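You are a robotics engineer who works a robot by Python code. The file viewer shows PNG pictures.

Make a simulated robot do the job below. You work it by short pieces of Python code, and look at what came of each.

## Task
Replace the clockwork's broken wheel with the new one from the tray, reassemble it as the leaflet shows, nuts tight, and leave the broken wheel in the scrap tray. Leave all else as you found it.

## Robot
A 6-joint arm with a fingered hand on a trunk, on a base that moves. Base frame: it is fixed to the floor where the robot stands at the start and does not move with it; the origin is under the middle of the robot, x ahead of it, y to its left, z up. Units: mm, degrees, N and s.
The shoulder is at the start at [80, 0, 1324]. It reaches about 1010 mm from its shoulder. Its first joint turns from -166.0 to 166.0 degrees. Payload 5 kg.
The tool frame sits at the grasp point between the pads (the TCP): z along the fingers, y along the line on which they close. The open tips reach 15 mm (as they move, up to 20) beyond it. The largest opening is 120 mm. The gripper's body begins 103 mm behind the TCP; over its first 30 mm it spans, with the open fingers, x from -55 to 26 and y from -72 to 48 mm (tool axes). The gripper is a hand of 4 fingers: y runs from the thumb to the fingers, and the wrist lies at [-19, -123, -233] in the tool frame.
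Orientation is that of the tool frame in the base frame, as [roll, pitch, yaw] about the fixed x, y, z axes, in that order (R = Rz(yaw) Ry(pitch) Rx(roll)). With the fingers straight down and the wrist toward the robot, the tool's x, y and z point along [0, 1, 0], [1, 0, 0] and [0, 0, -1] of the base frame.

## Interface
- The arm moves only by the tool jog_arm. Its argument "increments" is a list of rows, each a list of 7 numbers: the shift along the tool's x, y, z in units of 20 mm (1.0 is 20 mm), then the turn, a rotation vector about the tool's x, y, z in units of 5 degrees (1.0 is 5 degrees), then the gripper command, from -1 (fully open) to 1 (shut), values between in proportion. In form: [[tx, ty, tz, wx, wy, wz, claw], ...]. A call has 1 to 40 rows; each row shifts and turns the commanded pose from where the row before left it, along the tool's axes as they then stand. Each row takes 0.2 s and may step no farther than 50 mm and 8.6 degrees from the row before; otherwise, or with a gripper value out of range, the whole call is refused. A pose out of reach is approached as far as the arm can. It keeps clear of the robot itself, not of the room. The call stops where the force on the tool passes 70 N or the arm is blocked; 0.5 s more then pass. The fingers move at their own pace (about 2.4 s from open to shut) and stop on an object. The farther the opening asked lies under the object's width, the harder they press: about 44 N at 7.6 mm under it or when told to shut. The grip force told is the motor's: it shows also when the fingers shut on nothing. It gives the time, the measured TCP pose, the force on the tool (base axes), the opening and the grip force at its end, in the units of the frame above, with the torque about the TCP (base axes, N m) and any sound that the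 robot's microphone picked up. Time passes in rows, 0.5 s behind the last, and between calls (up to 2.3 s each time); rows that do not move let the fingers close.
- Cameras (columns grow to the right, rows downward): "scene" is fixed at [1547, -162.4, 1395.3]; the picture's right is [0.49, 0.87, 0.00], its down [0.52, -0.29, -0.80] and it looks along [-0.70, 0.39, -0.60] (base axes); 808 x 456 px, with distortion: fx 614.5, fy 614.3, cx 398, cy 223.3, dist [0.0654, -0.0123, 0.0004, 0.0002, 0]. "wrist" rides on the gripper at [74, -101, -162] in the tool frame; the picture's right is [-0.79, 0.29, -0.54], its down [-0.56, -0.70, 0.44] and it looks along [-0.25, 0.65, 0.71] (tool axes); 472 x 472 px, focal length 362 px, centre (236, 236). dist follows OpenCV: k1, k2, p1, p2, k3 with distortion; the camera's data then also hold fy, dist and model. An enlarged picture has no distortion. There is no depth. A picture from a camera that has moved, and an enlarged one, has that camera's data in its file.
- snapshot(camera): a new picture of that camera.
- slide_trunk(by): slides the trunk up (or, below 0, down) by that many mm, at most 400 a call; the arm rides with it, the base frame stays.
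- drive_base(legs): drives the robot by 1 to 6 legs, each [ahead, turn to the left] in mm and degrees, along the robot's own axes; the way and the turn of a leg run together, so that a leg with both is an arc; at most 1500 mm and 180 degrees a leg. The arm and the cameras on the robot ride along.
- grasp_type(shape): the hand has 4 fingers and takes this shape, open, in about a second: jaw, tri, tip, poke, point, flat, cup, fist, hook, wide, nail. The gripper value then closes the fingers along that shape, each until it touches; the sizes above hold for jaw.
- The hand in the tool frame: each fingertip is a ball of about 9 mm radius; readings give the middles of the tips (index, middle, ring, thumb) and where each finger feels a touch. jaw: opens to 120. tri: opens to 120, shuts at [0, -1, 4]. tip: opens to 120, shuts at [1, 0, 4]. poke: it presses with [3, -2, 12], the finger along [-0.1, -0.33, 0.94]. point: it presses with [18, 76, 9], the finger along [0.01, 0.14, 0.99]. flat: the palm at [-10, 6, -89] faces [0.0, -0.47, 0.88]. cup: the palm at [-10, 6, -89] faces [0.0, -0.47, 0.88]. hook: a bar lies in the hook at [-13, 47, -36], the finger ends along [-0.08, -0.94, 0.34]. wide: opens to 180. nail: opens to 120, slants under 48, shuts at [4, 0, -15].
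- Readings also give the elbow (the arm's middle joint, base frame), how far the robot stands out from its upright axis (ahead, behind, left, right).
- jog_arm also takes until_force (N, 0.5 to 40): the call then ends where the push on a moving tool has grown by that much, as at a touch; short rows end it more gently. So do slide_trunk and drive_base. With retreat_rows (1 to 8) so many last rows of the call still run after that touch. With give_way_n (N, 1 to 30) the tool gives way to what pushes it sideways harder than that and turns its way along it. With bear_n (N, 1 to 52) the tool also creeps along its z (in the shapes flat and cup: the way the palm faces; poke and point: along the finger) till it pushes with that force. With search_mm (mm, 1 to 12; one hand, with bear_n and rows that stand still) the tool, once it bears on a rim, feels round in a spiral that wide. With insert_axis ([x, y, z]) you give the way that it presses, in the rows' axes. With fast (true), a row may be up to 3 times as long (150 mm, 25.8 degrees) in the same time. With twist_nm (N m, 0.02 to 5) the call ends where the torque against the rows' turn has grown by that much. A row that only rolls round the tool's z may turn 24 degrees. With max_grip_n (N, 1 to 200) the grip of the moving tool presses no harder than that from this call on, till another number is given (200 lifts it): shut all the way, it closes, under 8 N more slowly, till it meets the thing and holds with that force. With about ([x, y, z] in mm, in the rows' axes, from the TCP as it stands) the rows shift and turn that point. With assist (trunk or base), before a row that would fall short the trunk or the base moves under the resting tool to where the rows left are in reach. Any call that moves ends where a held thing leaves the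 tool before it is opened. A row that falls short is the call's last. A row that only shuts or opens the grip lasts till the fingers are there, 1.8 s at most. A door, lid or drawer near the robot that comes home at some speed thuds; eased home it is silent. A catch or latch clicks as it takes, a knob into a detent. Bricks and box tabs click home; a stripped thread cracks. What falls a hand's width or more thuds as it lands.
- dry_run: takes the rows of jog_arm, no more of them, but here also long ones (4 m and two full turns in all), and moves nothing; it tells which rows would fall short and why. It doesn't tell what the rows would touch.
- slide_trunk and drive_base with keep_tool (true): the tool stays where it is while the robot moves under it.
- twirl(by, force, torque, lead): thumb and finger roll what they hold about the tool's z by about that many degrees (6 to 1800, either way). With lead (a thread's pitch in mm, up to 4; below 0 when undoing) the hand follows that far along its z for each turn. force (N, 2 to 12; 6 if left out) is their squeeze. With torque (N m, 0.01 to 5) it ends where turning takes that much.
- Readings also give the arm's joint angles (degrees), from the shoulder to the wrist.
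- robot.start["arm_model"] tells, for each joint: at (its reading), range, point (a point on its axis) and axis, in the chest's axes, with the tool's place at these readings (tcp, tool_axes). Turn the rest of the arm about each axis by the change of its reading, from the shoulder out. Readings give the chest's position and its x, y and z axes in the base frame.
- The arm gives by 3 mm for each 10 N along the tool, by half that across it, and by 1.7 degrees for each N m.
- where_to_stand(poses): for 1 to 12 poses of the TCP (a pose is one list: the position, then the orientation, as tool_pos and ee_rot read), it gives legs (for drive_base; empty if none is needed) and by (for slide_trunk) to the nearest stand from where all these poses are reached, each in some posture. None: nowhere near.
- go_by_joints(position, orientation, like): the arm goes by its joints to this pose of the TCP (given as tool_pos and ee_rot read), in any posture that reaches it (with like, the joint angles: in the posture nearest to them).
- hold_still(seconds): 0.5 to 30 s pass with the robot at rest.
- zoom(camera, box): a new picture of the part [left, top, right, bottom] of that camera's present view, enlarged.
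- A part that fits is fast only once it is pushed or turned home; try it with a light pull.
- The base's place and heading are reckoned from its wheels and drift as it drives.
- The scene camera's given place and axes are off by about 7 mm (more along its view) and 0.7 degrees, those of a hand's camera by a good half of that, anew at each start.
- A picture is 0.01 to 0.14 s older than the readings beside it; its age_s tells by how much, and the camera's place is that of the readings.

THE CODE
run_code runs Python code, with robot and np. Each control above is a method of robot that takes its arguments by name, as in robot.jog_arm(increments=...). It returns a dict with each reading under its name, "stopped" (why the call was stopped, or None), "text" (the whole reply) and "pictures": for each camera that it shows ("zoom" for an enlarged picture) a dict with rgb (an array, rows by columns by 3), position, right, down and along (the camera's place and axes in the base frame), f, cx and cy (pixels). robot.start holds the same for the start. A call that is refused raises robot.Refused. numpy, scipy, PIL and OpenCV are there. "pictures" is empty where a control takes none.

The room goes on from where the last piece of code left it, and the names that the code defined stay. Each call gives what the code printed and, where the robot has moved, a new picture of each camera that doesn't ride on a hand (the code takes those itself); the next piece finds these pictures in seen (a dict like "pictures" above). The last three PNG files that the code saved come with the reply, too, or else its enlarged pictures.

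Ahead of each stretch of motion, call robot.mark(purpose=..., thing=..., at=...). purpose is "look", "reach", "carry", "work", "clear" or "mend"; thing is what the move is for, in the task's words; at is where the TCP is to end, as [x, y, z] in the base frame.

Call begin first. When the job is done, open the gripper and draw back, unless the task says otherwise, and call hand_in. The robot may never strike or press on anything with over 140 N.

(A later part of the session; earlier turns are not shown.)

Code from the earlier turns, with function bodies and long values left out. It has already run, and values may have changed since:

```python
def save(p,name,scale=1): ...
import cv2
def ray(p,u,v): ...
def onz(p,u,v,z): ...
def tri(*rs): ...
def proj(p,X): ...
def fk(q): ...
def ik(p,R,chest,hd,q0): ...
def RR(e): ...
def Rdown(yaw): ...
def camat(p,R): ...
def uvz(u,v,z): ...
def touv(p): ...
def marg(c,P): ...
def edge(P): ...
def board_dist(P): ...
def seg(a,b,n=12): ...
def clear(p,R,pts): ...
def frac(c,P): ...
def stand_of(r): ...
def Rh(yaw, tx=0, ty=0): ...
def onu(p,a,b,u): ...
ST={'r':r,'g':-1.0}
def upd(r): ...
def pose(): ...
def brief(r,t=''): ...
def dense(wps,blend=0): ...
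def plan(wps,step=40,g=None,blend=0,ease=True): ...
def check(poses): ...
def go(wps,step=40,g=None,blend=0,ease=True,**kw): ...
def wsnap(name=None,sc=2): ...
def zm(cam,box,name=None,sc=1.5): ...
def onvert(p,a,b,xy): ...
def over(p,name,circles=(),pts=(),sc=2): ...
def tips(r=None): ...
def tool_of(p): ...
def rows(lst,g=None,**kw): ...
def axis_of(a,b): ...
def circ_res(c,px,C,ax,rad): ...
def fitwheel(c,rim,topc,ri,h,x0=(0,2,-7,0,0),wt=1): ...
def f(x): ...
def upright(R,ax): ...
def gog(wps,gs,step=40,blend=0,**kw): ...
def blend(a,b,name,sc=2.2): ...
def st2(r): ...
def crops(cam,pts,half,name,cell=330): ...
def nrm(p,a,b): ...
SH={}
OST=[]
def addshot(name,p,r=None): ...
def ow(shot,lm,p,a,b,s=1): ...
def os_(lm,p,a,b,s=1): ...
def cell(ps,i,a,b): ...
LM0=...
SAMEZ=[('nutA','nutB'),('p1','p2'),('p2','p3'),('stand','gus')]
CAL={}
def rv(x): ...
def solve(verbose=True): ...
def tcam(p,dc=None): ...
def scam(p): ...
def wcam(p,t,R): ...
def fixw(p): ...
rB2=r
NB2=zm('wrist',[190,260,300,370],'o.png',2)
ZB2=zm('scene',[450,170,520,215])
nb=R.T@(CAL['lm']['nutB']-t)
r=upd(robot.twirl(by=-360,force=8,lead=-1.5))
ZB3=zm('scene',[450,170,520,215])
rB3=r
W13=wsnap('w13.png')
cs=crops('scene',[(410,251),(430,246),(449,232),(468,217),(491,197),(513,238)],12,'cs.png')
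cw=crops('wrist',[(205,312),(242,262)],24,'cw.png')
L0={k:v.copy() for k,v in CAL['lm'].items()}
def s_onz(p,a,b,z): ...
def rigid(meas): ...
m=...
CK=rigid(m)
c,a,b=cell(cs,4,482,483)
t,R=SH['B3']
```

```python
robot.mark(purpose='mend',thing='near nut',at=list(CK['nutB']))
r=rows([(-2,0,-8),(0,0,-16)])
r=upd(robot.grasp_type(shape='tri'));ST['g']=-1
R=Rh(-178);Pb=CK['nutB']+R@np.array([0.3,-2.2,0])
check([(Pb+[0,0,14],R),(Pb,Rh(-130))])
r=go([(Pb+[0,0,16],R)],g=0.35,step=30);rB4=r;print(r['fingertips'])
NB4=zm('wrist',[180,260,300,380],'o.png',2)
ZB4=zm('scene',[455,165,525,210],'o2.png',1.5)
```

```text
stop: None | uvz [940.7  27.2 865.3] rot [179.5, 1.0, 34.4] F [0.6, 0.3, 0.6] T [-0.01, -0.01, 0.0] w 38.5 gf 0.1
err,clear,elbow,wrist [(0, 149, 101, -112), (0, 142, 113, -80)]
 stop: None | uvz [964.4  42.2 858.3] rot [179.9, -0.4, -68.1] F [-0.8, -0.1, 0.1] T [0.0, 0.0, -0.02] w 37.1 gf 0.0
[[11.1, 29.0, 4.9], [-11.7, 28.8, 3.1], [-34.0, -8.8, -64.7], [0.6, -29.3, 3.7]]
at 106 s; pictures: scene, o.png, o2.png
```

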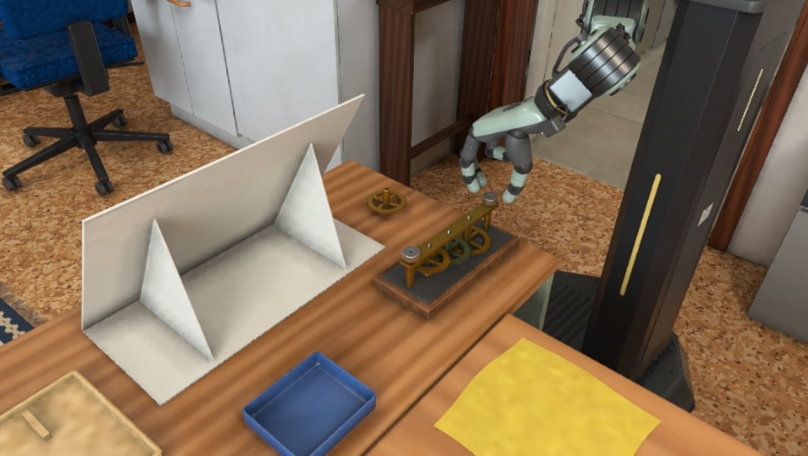

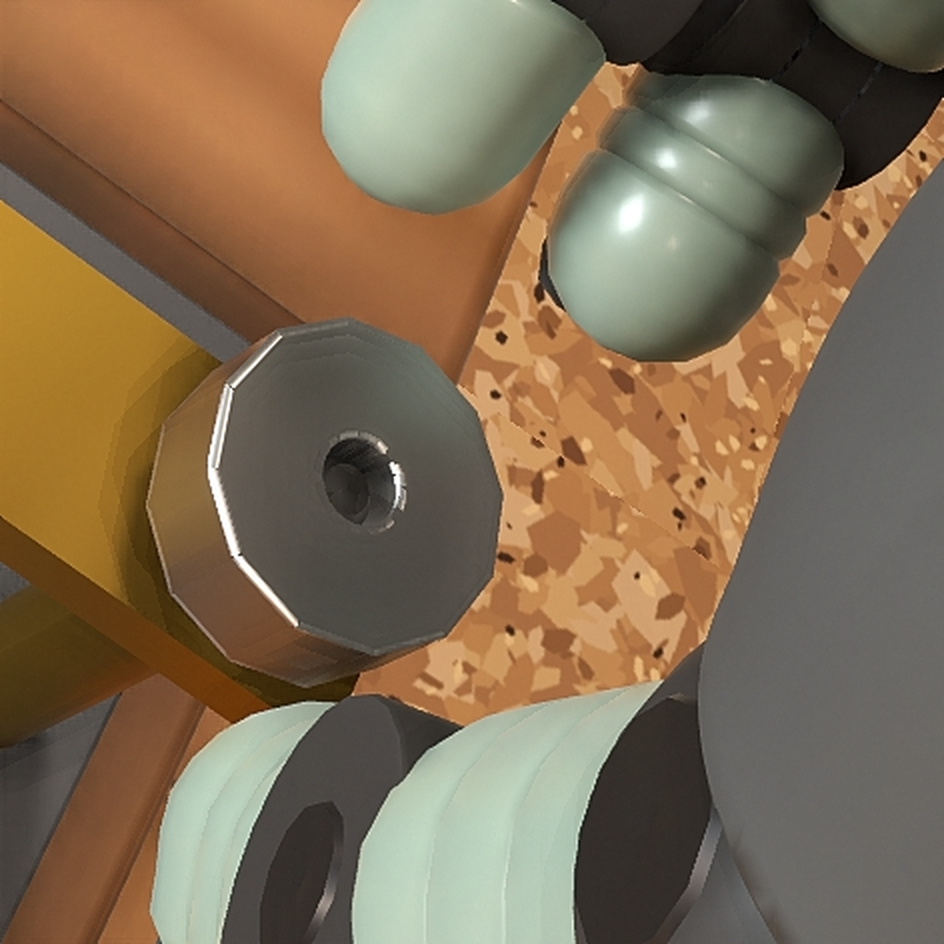

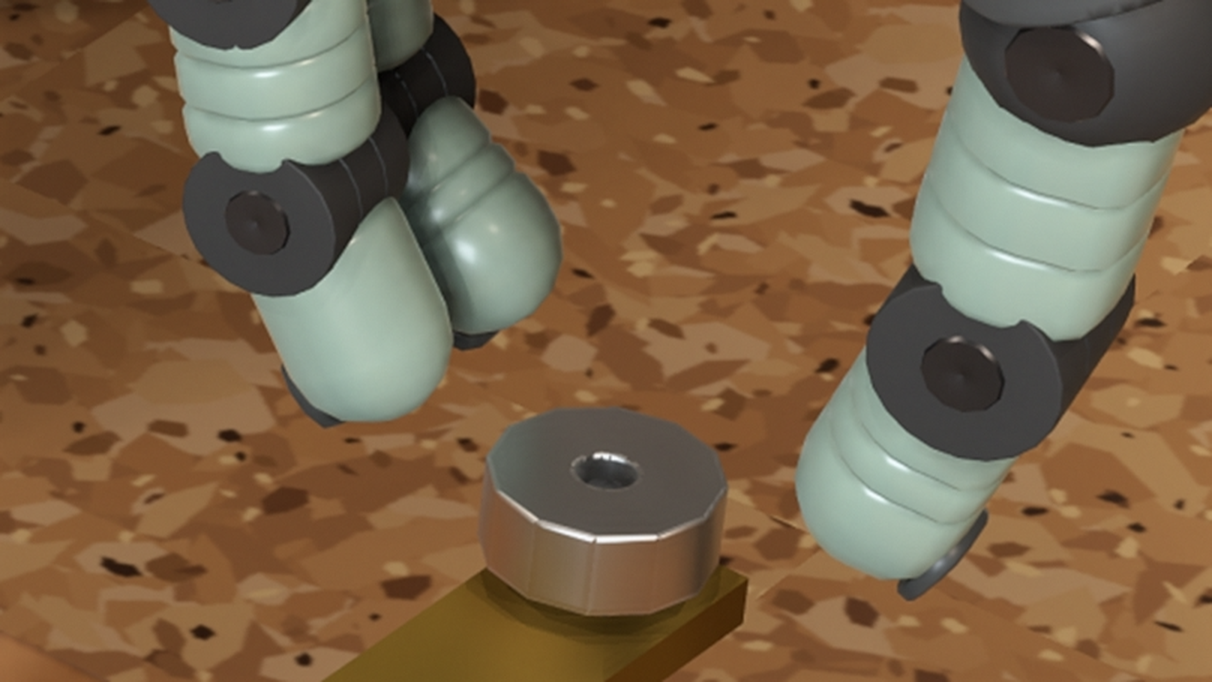

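```python
addshot('B4',NB4,rB4);LM0['nutB2']=CK['nutB'].copy();ow('B4','nutB2',NB4,361/2,480/2);os_('nutB2',ZB4,605/1.5,471/1.5);SAMEZ.append(('nutB2','nutB'))
OST.append(('B4',np.array([11,28.8,4.7]),nrm(ZB4,370/1.5,342/1.5),0.0006));OST.append(('B4',np.array([0.2,-29,3.4]),nrm(ZB4,885/1.5,491/1.5),0.0006))
solve();t,R=CAL['sh']['B4'];nb=R.T@(CAL['lm']['nutB2']-t);print('nut in tool',nb)
d=nb-np.array([0,2.0,0.2])
r=rows([d*[.7,.7,.5],d*[.3,.3,.5]])
r=rows([(0,0,0)],g=1,max_grip_n=20);print(r['fingertips'],r.get('touch'))
NB5=zm('wrist',[180,260,300,380],'o.png',2)
ZB5=zm('scene',[455,165,525,210],'o2.png',1.5)
```

```text
cost 16.4 wrist [ 4.4  1.8 -1.4] [0.17, -0.41, -0.22] scene [-14.9 -18.3   7.6] [-0.27, 0.69, -0.81]
resW [('w10', 'stand', [1.7, 0.2]), ('w11', 'gus', [-1.6, 0.0])]
resS 0.7 tips [-0.5 -0.2 -0.5  0.6 -0.9  0.5 -0.9  0.9  0.1 -0.4 -1.6 -0.2  0.1 -0.4
 -0.1  0.1 -0.1 -0.3 -0.5 -0.4  0.7 -1.2]
nutA [ 955.4 -155.4  841.2]; p1 [ 953.9 -113.7  829.9]; p2 [952.4 -66.9 830. ]; p3 [950.8 -16.1 830. ]; nutB [948.9  39.7 841.2]; newhub [774.2  -1.2 792.3]; stand [848.6 -88.4 751.9]; plate [994.2  53.  775.8]; gus [ 837.9 -170.7  751.9]; h10 [766.3  72.5 864.2]; h27 [773.5  -1.6 792.5]; nutB2 [961.5  39.8 841.2]; 
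nut in tool [ 0.9  3.7 15.8]
 stop: None | uvz [963.2  39.7 841.2] rot [-180.0, -0.1, -67.9] F [-0.2, 0.2, 0.3] T [0.0, 0.0, 0.02] w 37.1 gf 0.1
 stop: None | uvz [963.2  39.9 840.8] rot [-180.0, -0.2, -67.9] F [0.7, 0.2, 0.4] T [-0.05, 0.05, -0.02] w 17.2 gf 14.4
[[11.8, 15.1, 3.3], [-12.2, 17.9, 5.0], [-32.9, -7.8, -72.6], [0.8, -18.4, 2.9]] [[7.6, 10.2, 4.5], [-9.0, 11.9, 3.8], None, [-1.3, -10.8, 2.7]]
at 108 s; pictures: scene, o.png, o2.png
```

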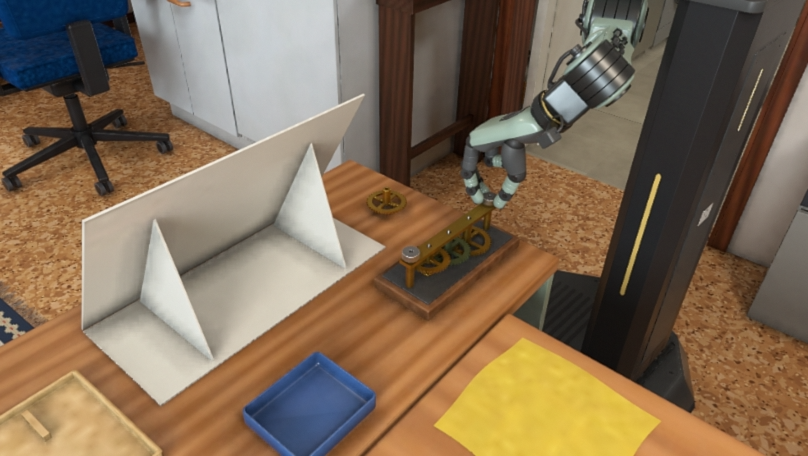

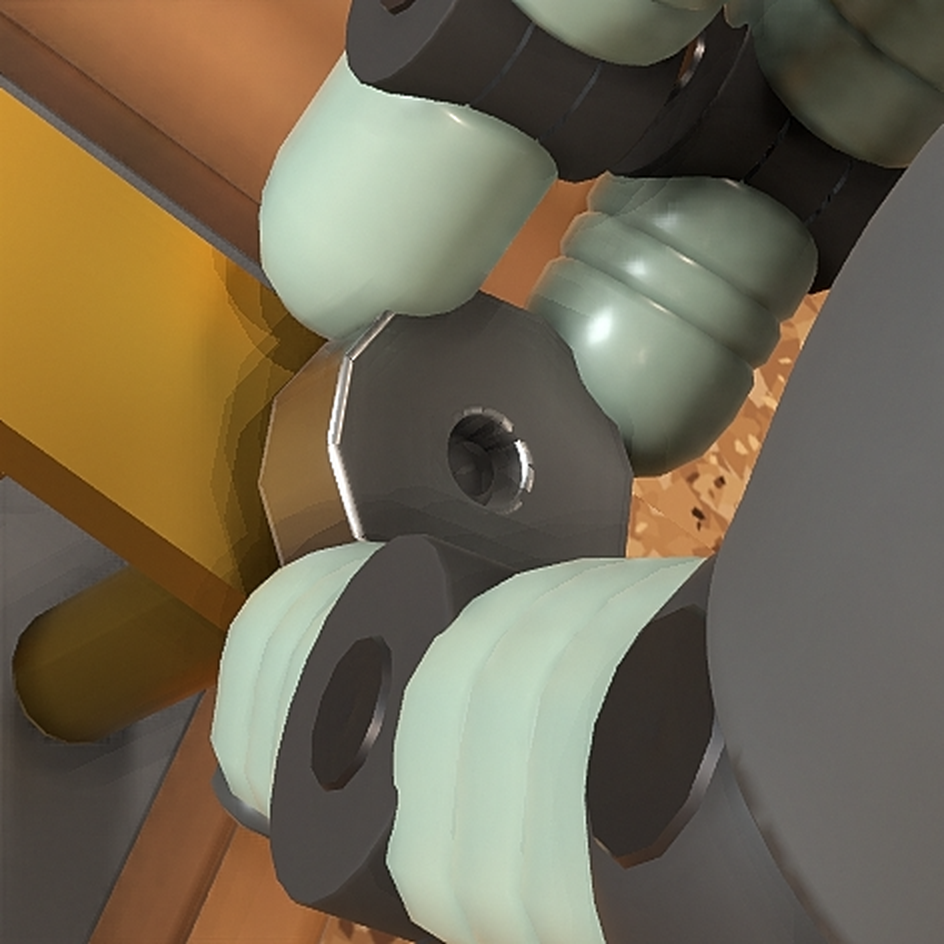

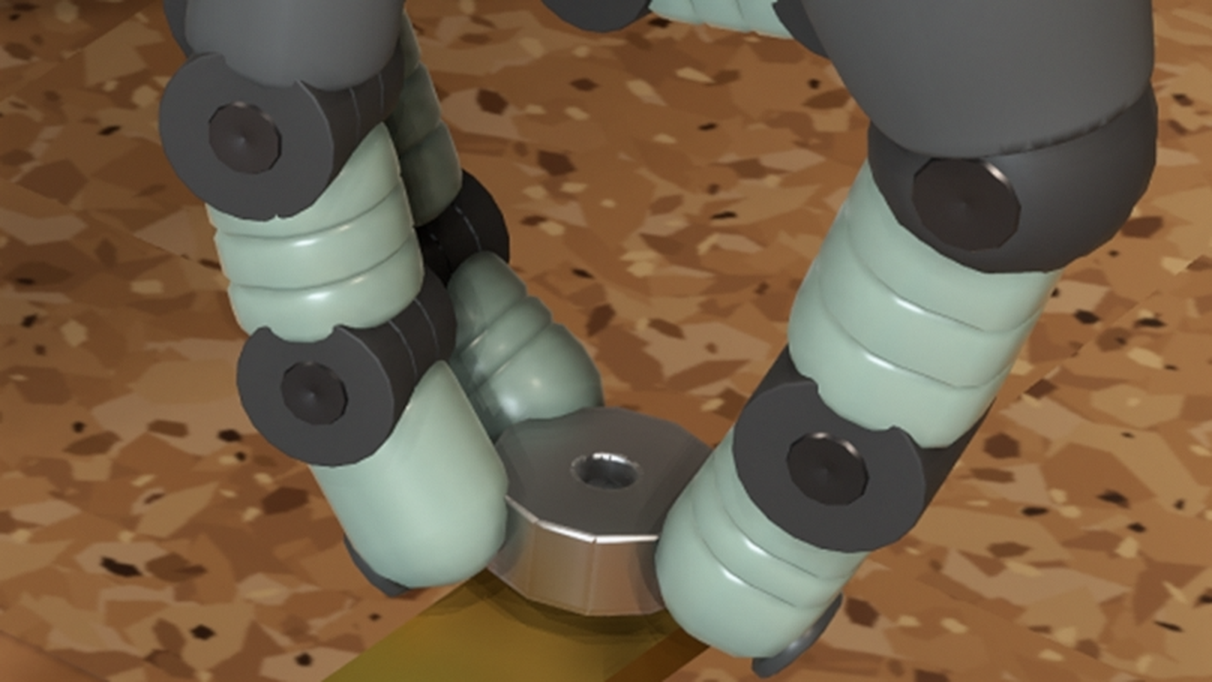

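```python
nb=onz(tcam(NB5),485/2,460/2,0.2);print(nb)
ab=[float(nb[0]*.6-1.7*.4),float(nb[1]*.6+1.6*.4),0.]
robot.mark(purpose='work',thing='near nut',at=list(pose()[0]))
r=rows([(0,0,0,0,0,-4)]*5,about=ab,twist_nm=0.6);print(r['fingertips'],r.get('touch'))
NB6=zm('wrist',[180,260,300,380],'o.png',2)
ZB6=zm('scene',[455,165,525,210],'o2.png',1.5)
```

```text
[-0.9  1.4  0.2]
 stop: None | uvz [963.4  41.3 841.4] rot [-179.9, -0.1, -48.0] F [0.4, -2.4, -0.5] T [-0.02, 0.02, -0.02] w 17.0 gf 15.5
[[11.0, 15.5, 2.9], [-10.9, 18.2, 4.7], [-32.6, -4.4, -78.7], [0.8, -17.1, 2.8]] [[8.4, 9.7, 4.6], [-7.6, 12.0, 3.8], None, [-1.1, -9.9, 2.6]]
at 110 s; pictures: scene, o.png, o2.png
```

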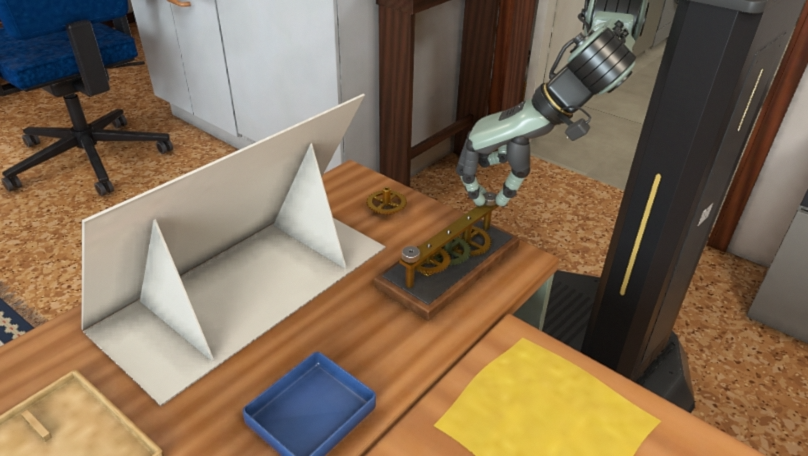

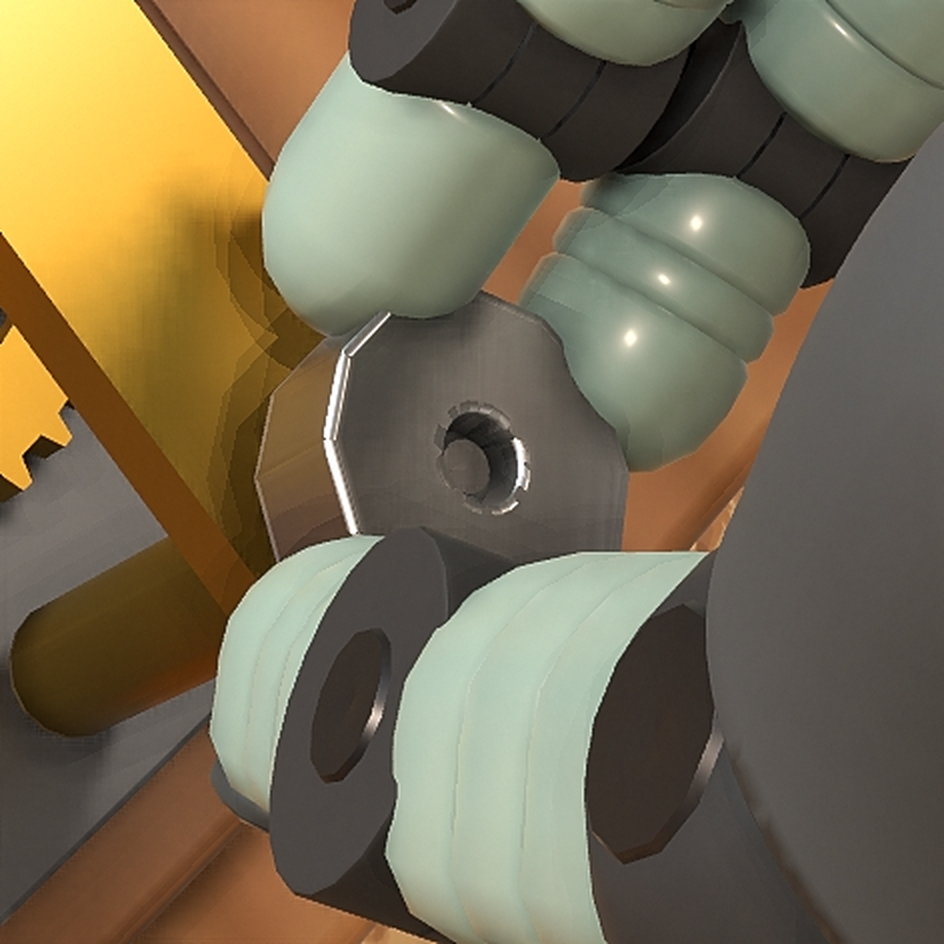

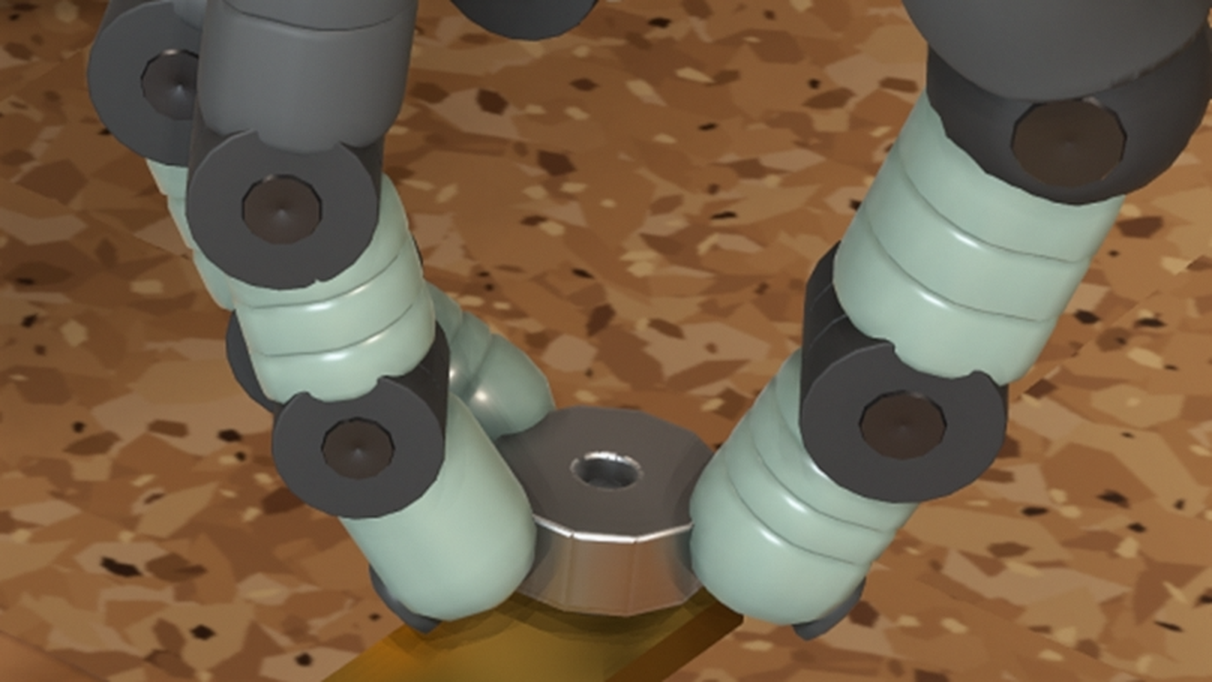

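```python
r=rows([(0,0,-0.1,0,0,-8)]*8,about=ab,twist_nm=0.6);print(r['text'])
ZB7=zm('scene',[455,165,525,210],'o2.png',1.5)
NB7=zm('wrist',[180,260,300,380],'o.png',2)
for n,P in (('B',uvz(962,40,842)),('A',uvz(955,-155,842))):
    print(n);check([(P,Rh(y)) for y in (-215,-205,-195,-185,-175,-80,-65,-50,-35,-20,-5)])
```

```text
stop: None | uvz [964.   42.5 840.5] rot [180.0, 0.2, 15.8] F [2.3, -0.5, -0.4] T [-0.01, -0.03, 0.01] w 16.6 gf 20.6
time: 112.1
tool_pos: [891.1, 369.4, 840.5]
ee_rot: [180.0, 0.2, 15.8]
wrist_force: [2.3, -0.5, -0.4]
ft_torque: [-0.01, -0.03, 0.01]
width: 16.6
finger_force: 20.6
shape: tri
fingertips: [[10.9, 14.7, 5.7], [-10.9, 18.2, 4.7], [-32.6, -4.4, -78.7], [0.8, -17.1, 2.8]]
touch: [[8.2, 9.9, 5.6], [-9.4, 12.2, 3.6], -, [-0.8, -9.1, 3.3]]
joint angles: [-94.8, -15.5, 0.0, 117.8, -3.3, -65.4, 5.2]
elbow: [718.6, 806.5, 1040.6]
joints allow a turn about the tool's z of: [90.0, -110.0]
trunk travel left (down, up): [-723.0, 117.0]
robot x, y, heading: [821.8, 756.0, -164.1]
stands out: [296.0, 296.0, 458.0, 338.0]
chest position: [820.2, 755.2, 1444.1]
chest axes: [[-0.9617, -0.2742, 0.0002], [0.2742, -0.9617, -0.0004], [0.0003, -0.0003, 1.0]]
B
err,clear,elbow,wrist [(46, 156, 92, -114), (31, 155, 94, -114), (15, 154, 95, -114), (0, 153, 97, -114), (0, 151, 101, -109), (0, 130, 116, -66), (0, 129, 114, -72), (0, 128, 110, -80), (0, 123, 106, -89), (0, 103, 101, -97), (0, 80, 96, -105)]
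A
err,clear,elbow,wrist [(1, 100, 11, -94), (7, 98, 2, -87), (18, 95, 2, -85), (30, 93, 2, -82), (42, 91, 2, -80), (110, 16, 2, -49), (95, -17, 2, -54), (77, -28, 2, -60), (58, -28, 2, -65), (40, -22, 2, -70), (22, -11, 2, -75)]
at 112 s; pictures: scene, o2.png, o.png
```

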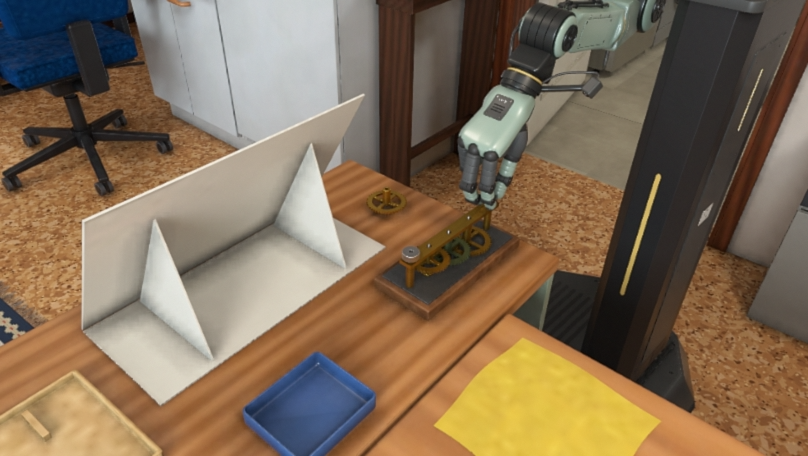

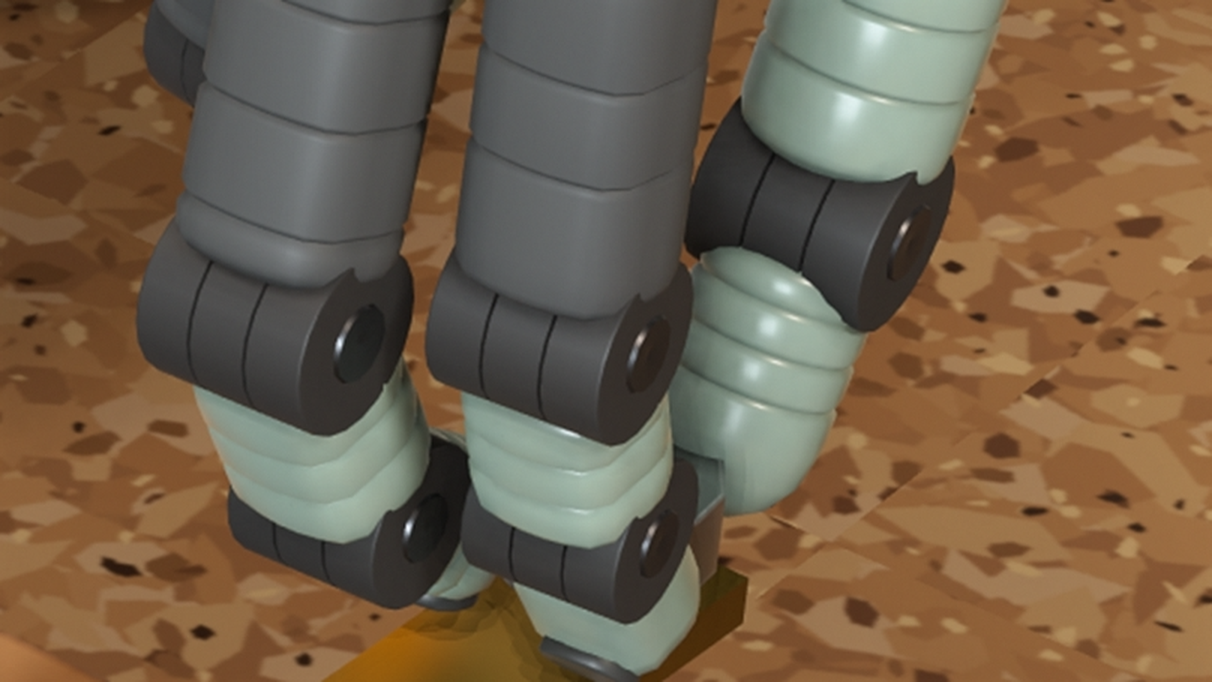

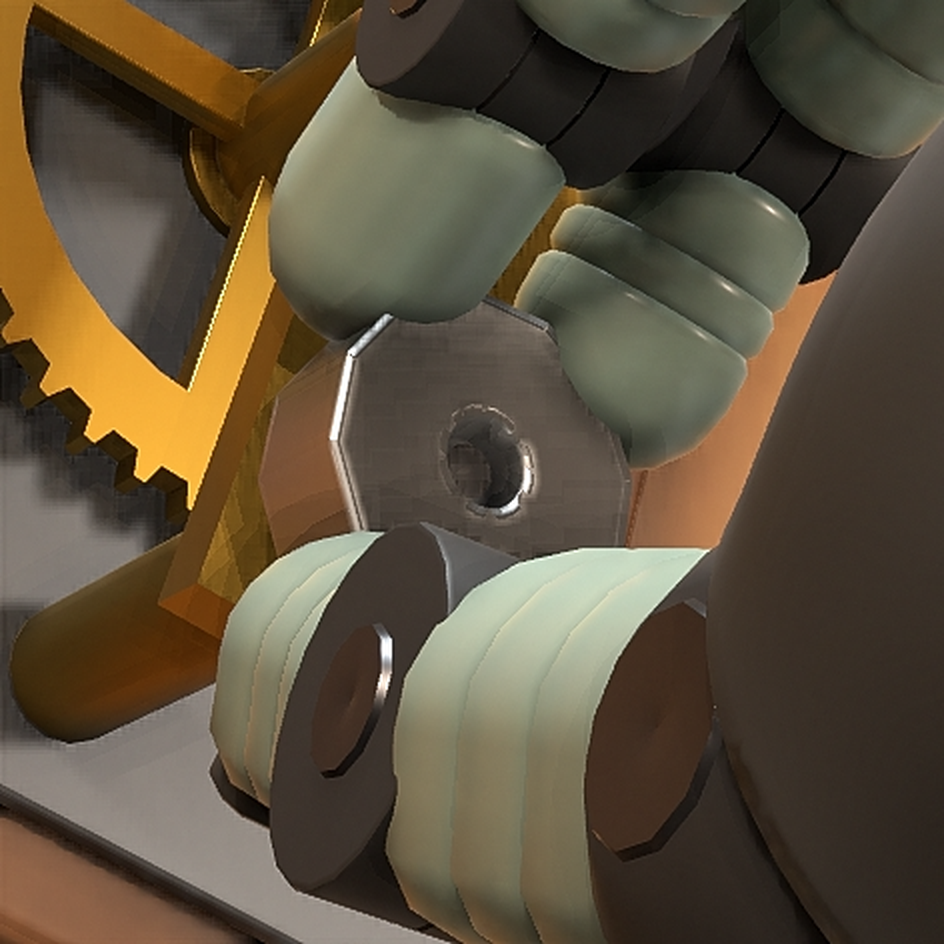

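```python
def raw(lst,**kw):
    inc=[[x[0]/20,x[1]/20,x[2]/20,x[3]/5,x[4]/5,x[5]/5,x[6]] for x in lst];ST['g']=lst[-1][6]
    r=upd(robot.jog_arm(increments=[[float(a) for a in i] for i in inc],**kw));brief(r);return r
def roll(th,g,dz=0,mx=22):
    n=int(np.ceil(abs(th)/mx+0.6));w=np.ones(n);w[0]=.7;w[-1]=.7;w/=w.sum()
    return [(0,0,dz*k,0,0,th*k,g) for k in w]
ab=[-0.9,1.3,0.]
GO=0.48
r=raw([(0,0,0,0,0,0,GO),(0,0,-1.5,0,0,0,GO)]+roll(86,GO),about=ab,max_grip_n=10);print(r['time'],r['fingertips'],r.get('touch'))
ZB8=zm('scene',[455,165,525,210]);blend(ZB4,ZB8,'o2.png',1.5)
NB8=zm('wrist',[180,260,300,380],'o.png',2)
```

```text
stop: None | uvz [963.7  40.5 846.1] rot [-179.7, -0.3, -70.2] F [0.5, -0.1, -1.1] T [-0.01, 0.0, 0.02] w 31.5 gf 0.1
115.0 [[11.4, 24.8, 4.1], [-10.0, 24.8, 5.0], [-32.9, -8.2, -65.9], [0.1, -25.8, 2.9]] None
at 115 s; pictures: scene, o2.png, o.png
```

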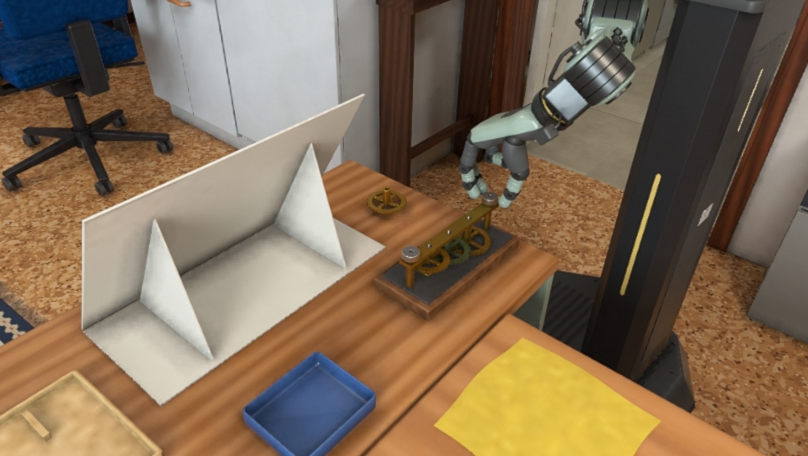

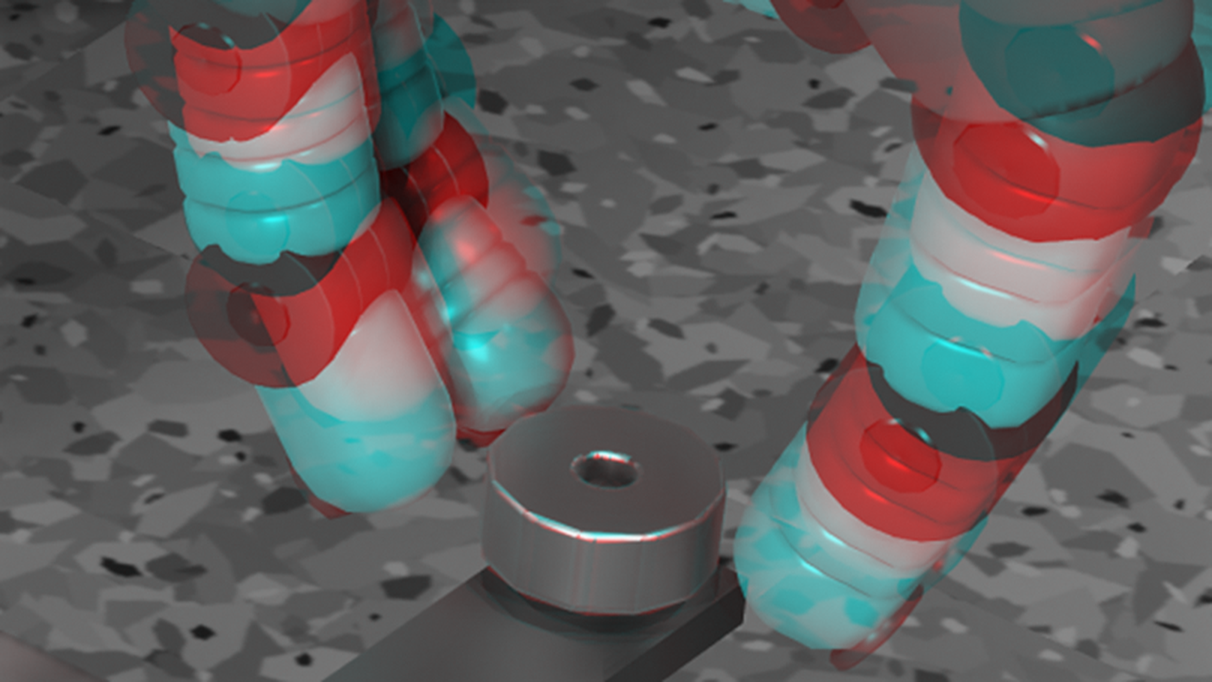

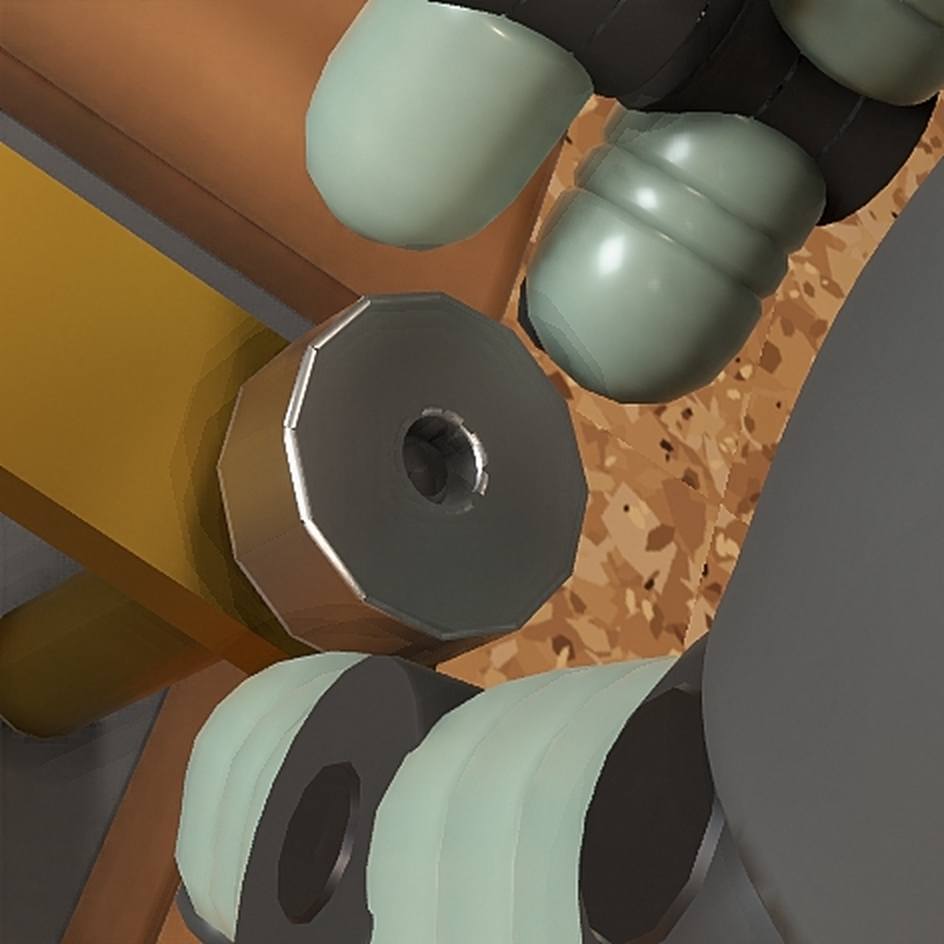

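```python
def patch(p,X,h):
    a,b=proj(scam(p),X);g=p['rgb'].astype(np.float32)
    return cv2.getRectSubPix(g,(2*h+1,2*h+1),(float(a),float(b)))
def match(p,T,X,rng=45):
    a,b=proj(scam(p),X);h=T.shape[0]//2;g=p['rgb'].astype(np.float32)
    Wn=cv2.getRectSubPix(g,(2*(h+rng)+1,2*(h+rng)+1),(float(a),float(b)))
    s=cv2.matchTemplate(Wn,T,cv2.TM_CCOEFF_NORMED);j,i=np.unravel_index(s.argmax(),s.shape);di=dj=0
    if 0<i<s.shape[1]-1: di=.5*(s[j,i-1]-s[j,i+1])/(s[j,i-1]-2*s[j,i]+s[j,i+1])
    if 0<j<s.shape[0]-1: dj=.5*(s[j-1,i]-s[j+1,i])/(s[j-1,i]-2*s[j,i]+s[j+1,i])
    return a+i+di-rng,b+j+dj-rng,float(s.max())
L0={k:v.copy() for k,v in CAL['lm'].items()}
BOX={'B':[450,180,530,225],'A':[380,225,460,270]}
zA=zm('scene',BOX['A']);zB=zm('scene',BOX['B'])
m={n:s_onz(*cell(cs,i,*px),L0[n][2]) for i,n,px in [(0,'nutA',(175,168)),(1,'p1',(486,145)),(2,'p2',(821,146)),(3,'p3',(173,485)),(5,'plate',(822,479))]}
CK=rigid(m)
TM={'p1':patch(zA,CK['p1'],16),'p2':patch(zA,CK['p2'],16),'p3':patch(zB,CK['p3'],16),'nutA':patch(zA,CK['nutA'],30),'nutB':patch(zB,CK['nutB']+[0,0,.25],28)}
NH={'nutA':0,'nutB':.25}
def track(nut,save_as=None):
    global CK
    zA=zm('scene',BOX['A']);zB=zm('scene',BOX['B']);m={};sc=[]
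    for n,z in (('p1',zA),('p2',zA),('p3',zB)):
        a,b,s=match(z,TM[n],CK[n],30);sc.append(round(s,2))
        if s>.8: m[n]=s_onz(z,a,b,L0[n][2])
    old=CK[nut].copy()
    if len(m)>=2:
        import io,contextlib
        with contextlib.redirect_stdout(io.StringIO()): CK=rigid(m)
    z=zA if nut=='nutA' else zB
    a,b,s=match(z,TM[nut],CK[nut]+[0,0,NH[nut]],22);X=onvert(scam(z),a,b,CK[nut]);h=X[2]-CK[nut][2]
    if s>.6: NH[nut]=h
    print(f'   {nut} rise {h:.2f} side {np.linalg.norm(X[:2]-CK[nut][:2]):.2f} match {s:.2f} pins {sc} stud',touv(CK[nut]),'moved',round(float(np.linalg.norm(CK[nut]-old)),2))
    if save_as: save(z,save_as,1.5)
    return h,s
track('nutB')
SW=158
r=raw([(0,0,1.5,0,0,0,GO)])
for k in range(2):
    r=raw([(0,0,0,0,0,0,1)]+roll(-SW,1,dz=-.4,mx=12)+[(0,0,0,0,0,0,GO)]+roll(SW,GO,dz=.4),about=ab,max_grip_n=10)
    track('nutB','o2.png')
    if r['stopped']: break
print(r['time']);NB8=zm('wrist',[180,260,300,380],'o.png',2)
```

```text
turned -3.71 res [0.06, 0.19, 0.14, 0.35, 0.22]
   nutB rise 0.24 side 0.00 match 1.00 pins [1.0, 1.0, 1.0] stud [962.   40.  841.2] moved 0.05
 stop: None | uvz [963.7  40.1 844.2] rot [-179.8, 0.1, -70.0] F [0.7, -0.3, 0.0] T [-0.05, 0.02, -0.01] w 31.5 gf 0.1
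 stop: None | uvz [964.   41.8 842. ] rot [-179.9, -0.2, -70.3] F [0.8, -0.2, -0.2] T [0.02, 0.0, 0.01] w 32.0 gf 0.0
   nutB rise 0.67 side 0.19 match 0.93 pins [1.0, 1.0, 1.0] stud [961.9  40.1 841.2] moved 0.01
 stop: None | uvz [963.9  41.7 841.6] rot [179.7, -0.2, -70.1] F [-0.8, -0.5, 0.0] T [-0.02, 0.02, 0.03] w 32.3 gf 0.1
   nutB rise 1.07 side 0.11 match 0.96 pins [1.0, 1.0, 1.0] stud [962.   40.1 841.2] moved 0.02
130.8
at 131 s; pictures: scene, o2.png, o.png
```

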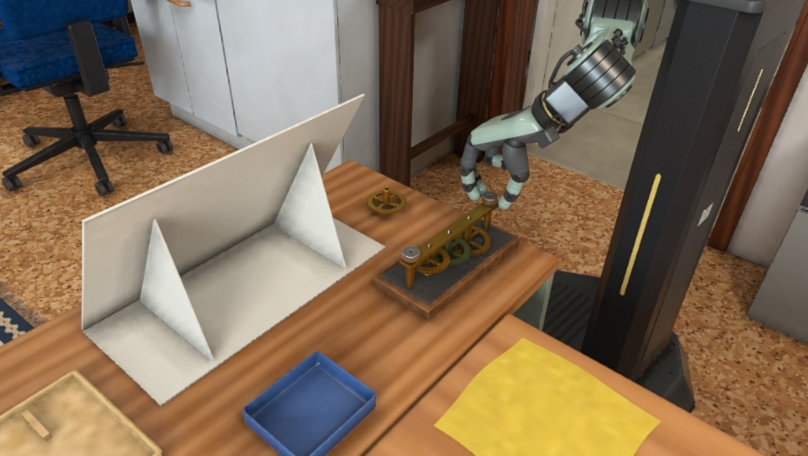

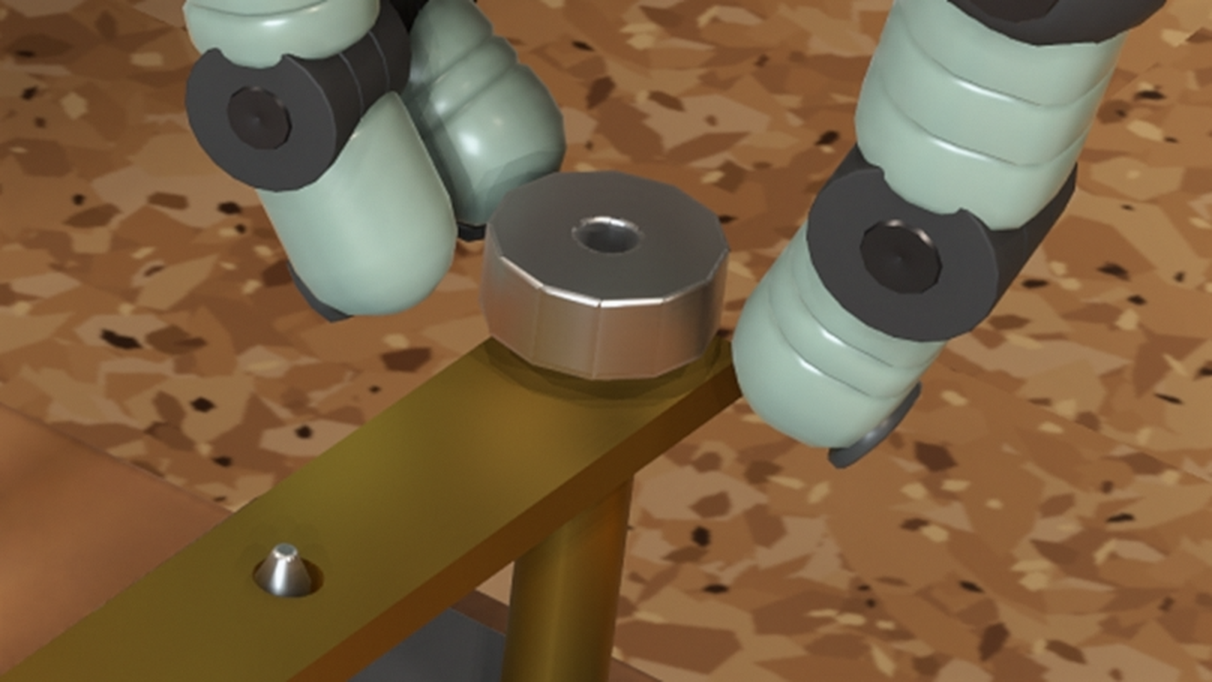

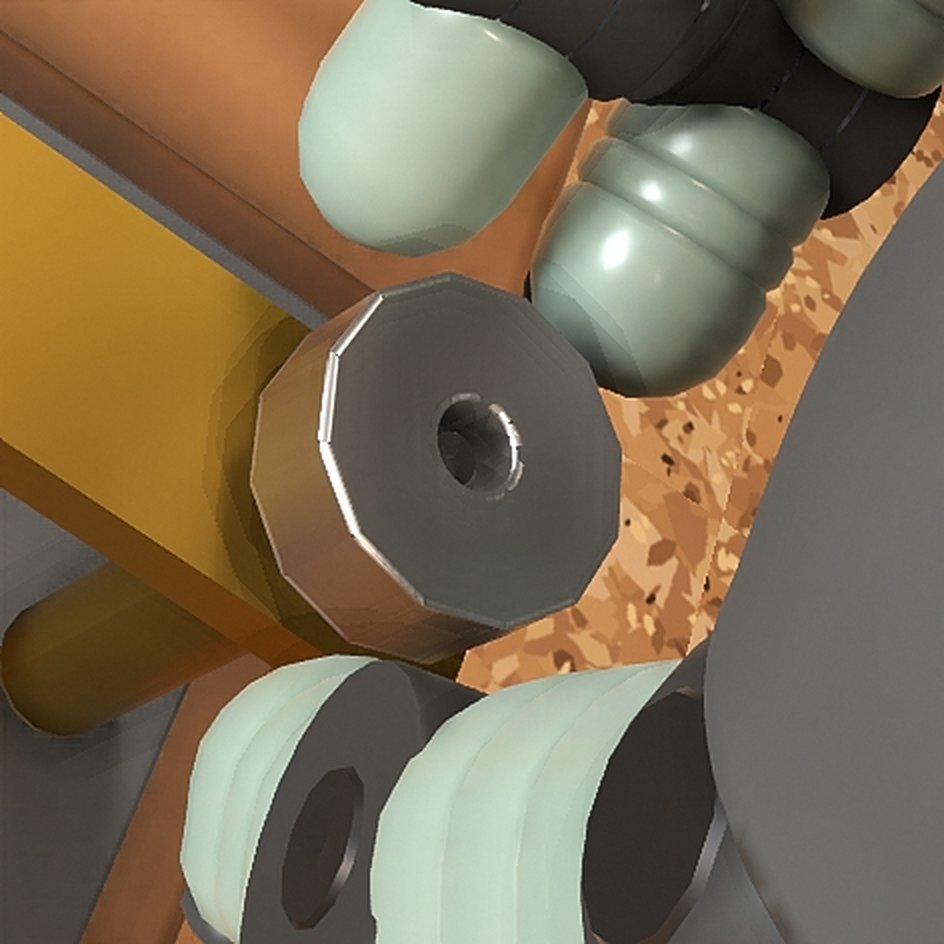

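```python
def undo_strokes(nut,n,SW,ab):
    for k in range(n):
        h0=NH[nut];lead=SW/360
        r=raw([(0,0,0,0,0,0,1)]+roll(-SW,1,dz=-lead,mx=13)+[(0,0,0,0,0,0,GO)]+roll(SW,GO),about=ab,max_grip_n=10)
        h,s=track(nut,'o2.png')
        if r['stopped'] or s<.6 or abs(h-h0-lead)>0.22: print('check');break
undo_strokes('nutB',7,SW,ab)
NB8=zm('wrist',[180,260,300,380],'o.png',2)
```

```text
stop: None | uvz [961.1  42.9 842. ] rot [179.5, 0.1, -70.5] F [-4.7, -0.7, -0.5] T [0.0, 0.03, 0.03] w 31.6 gf 0.1
   nutB rise 1.12 side 0.18 match 0.97 pins [0.99, 0.98, 0.98] stud [955.2  43.9 841.2] moved 7.79
check
at 138 s; pictures: scene, o2.png, o.png
```

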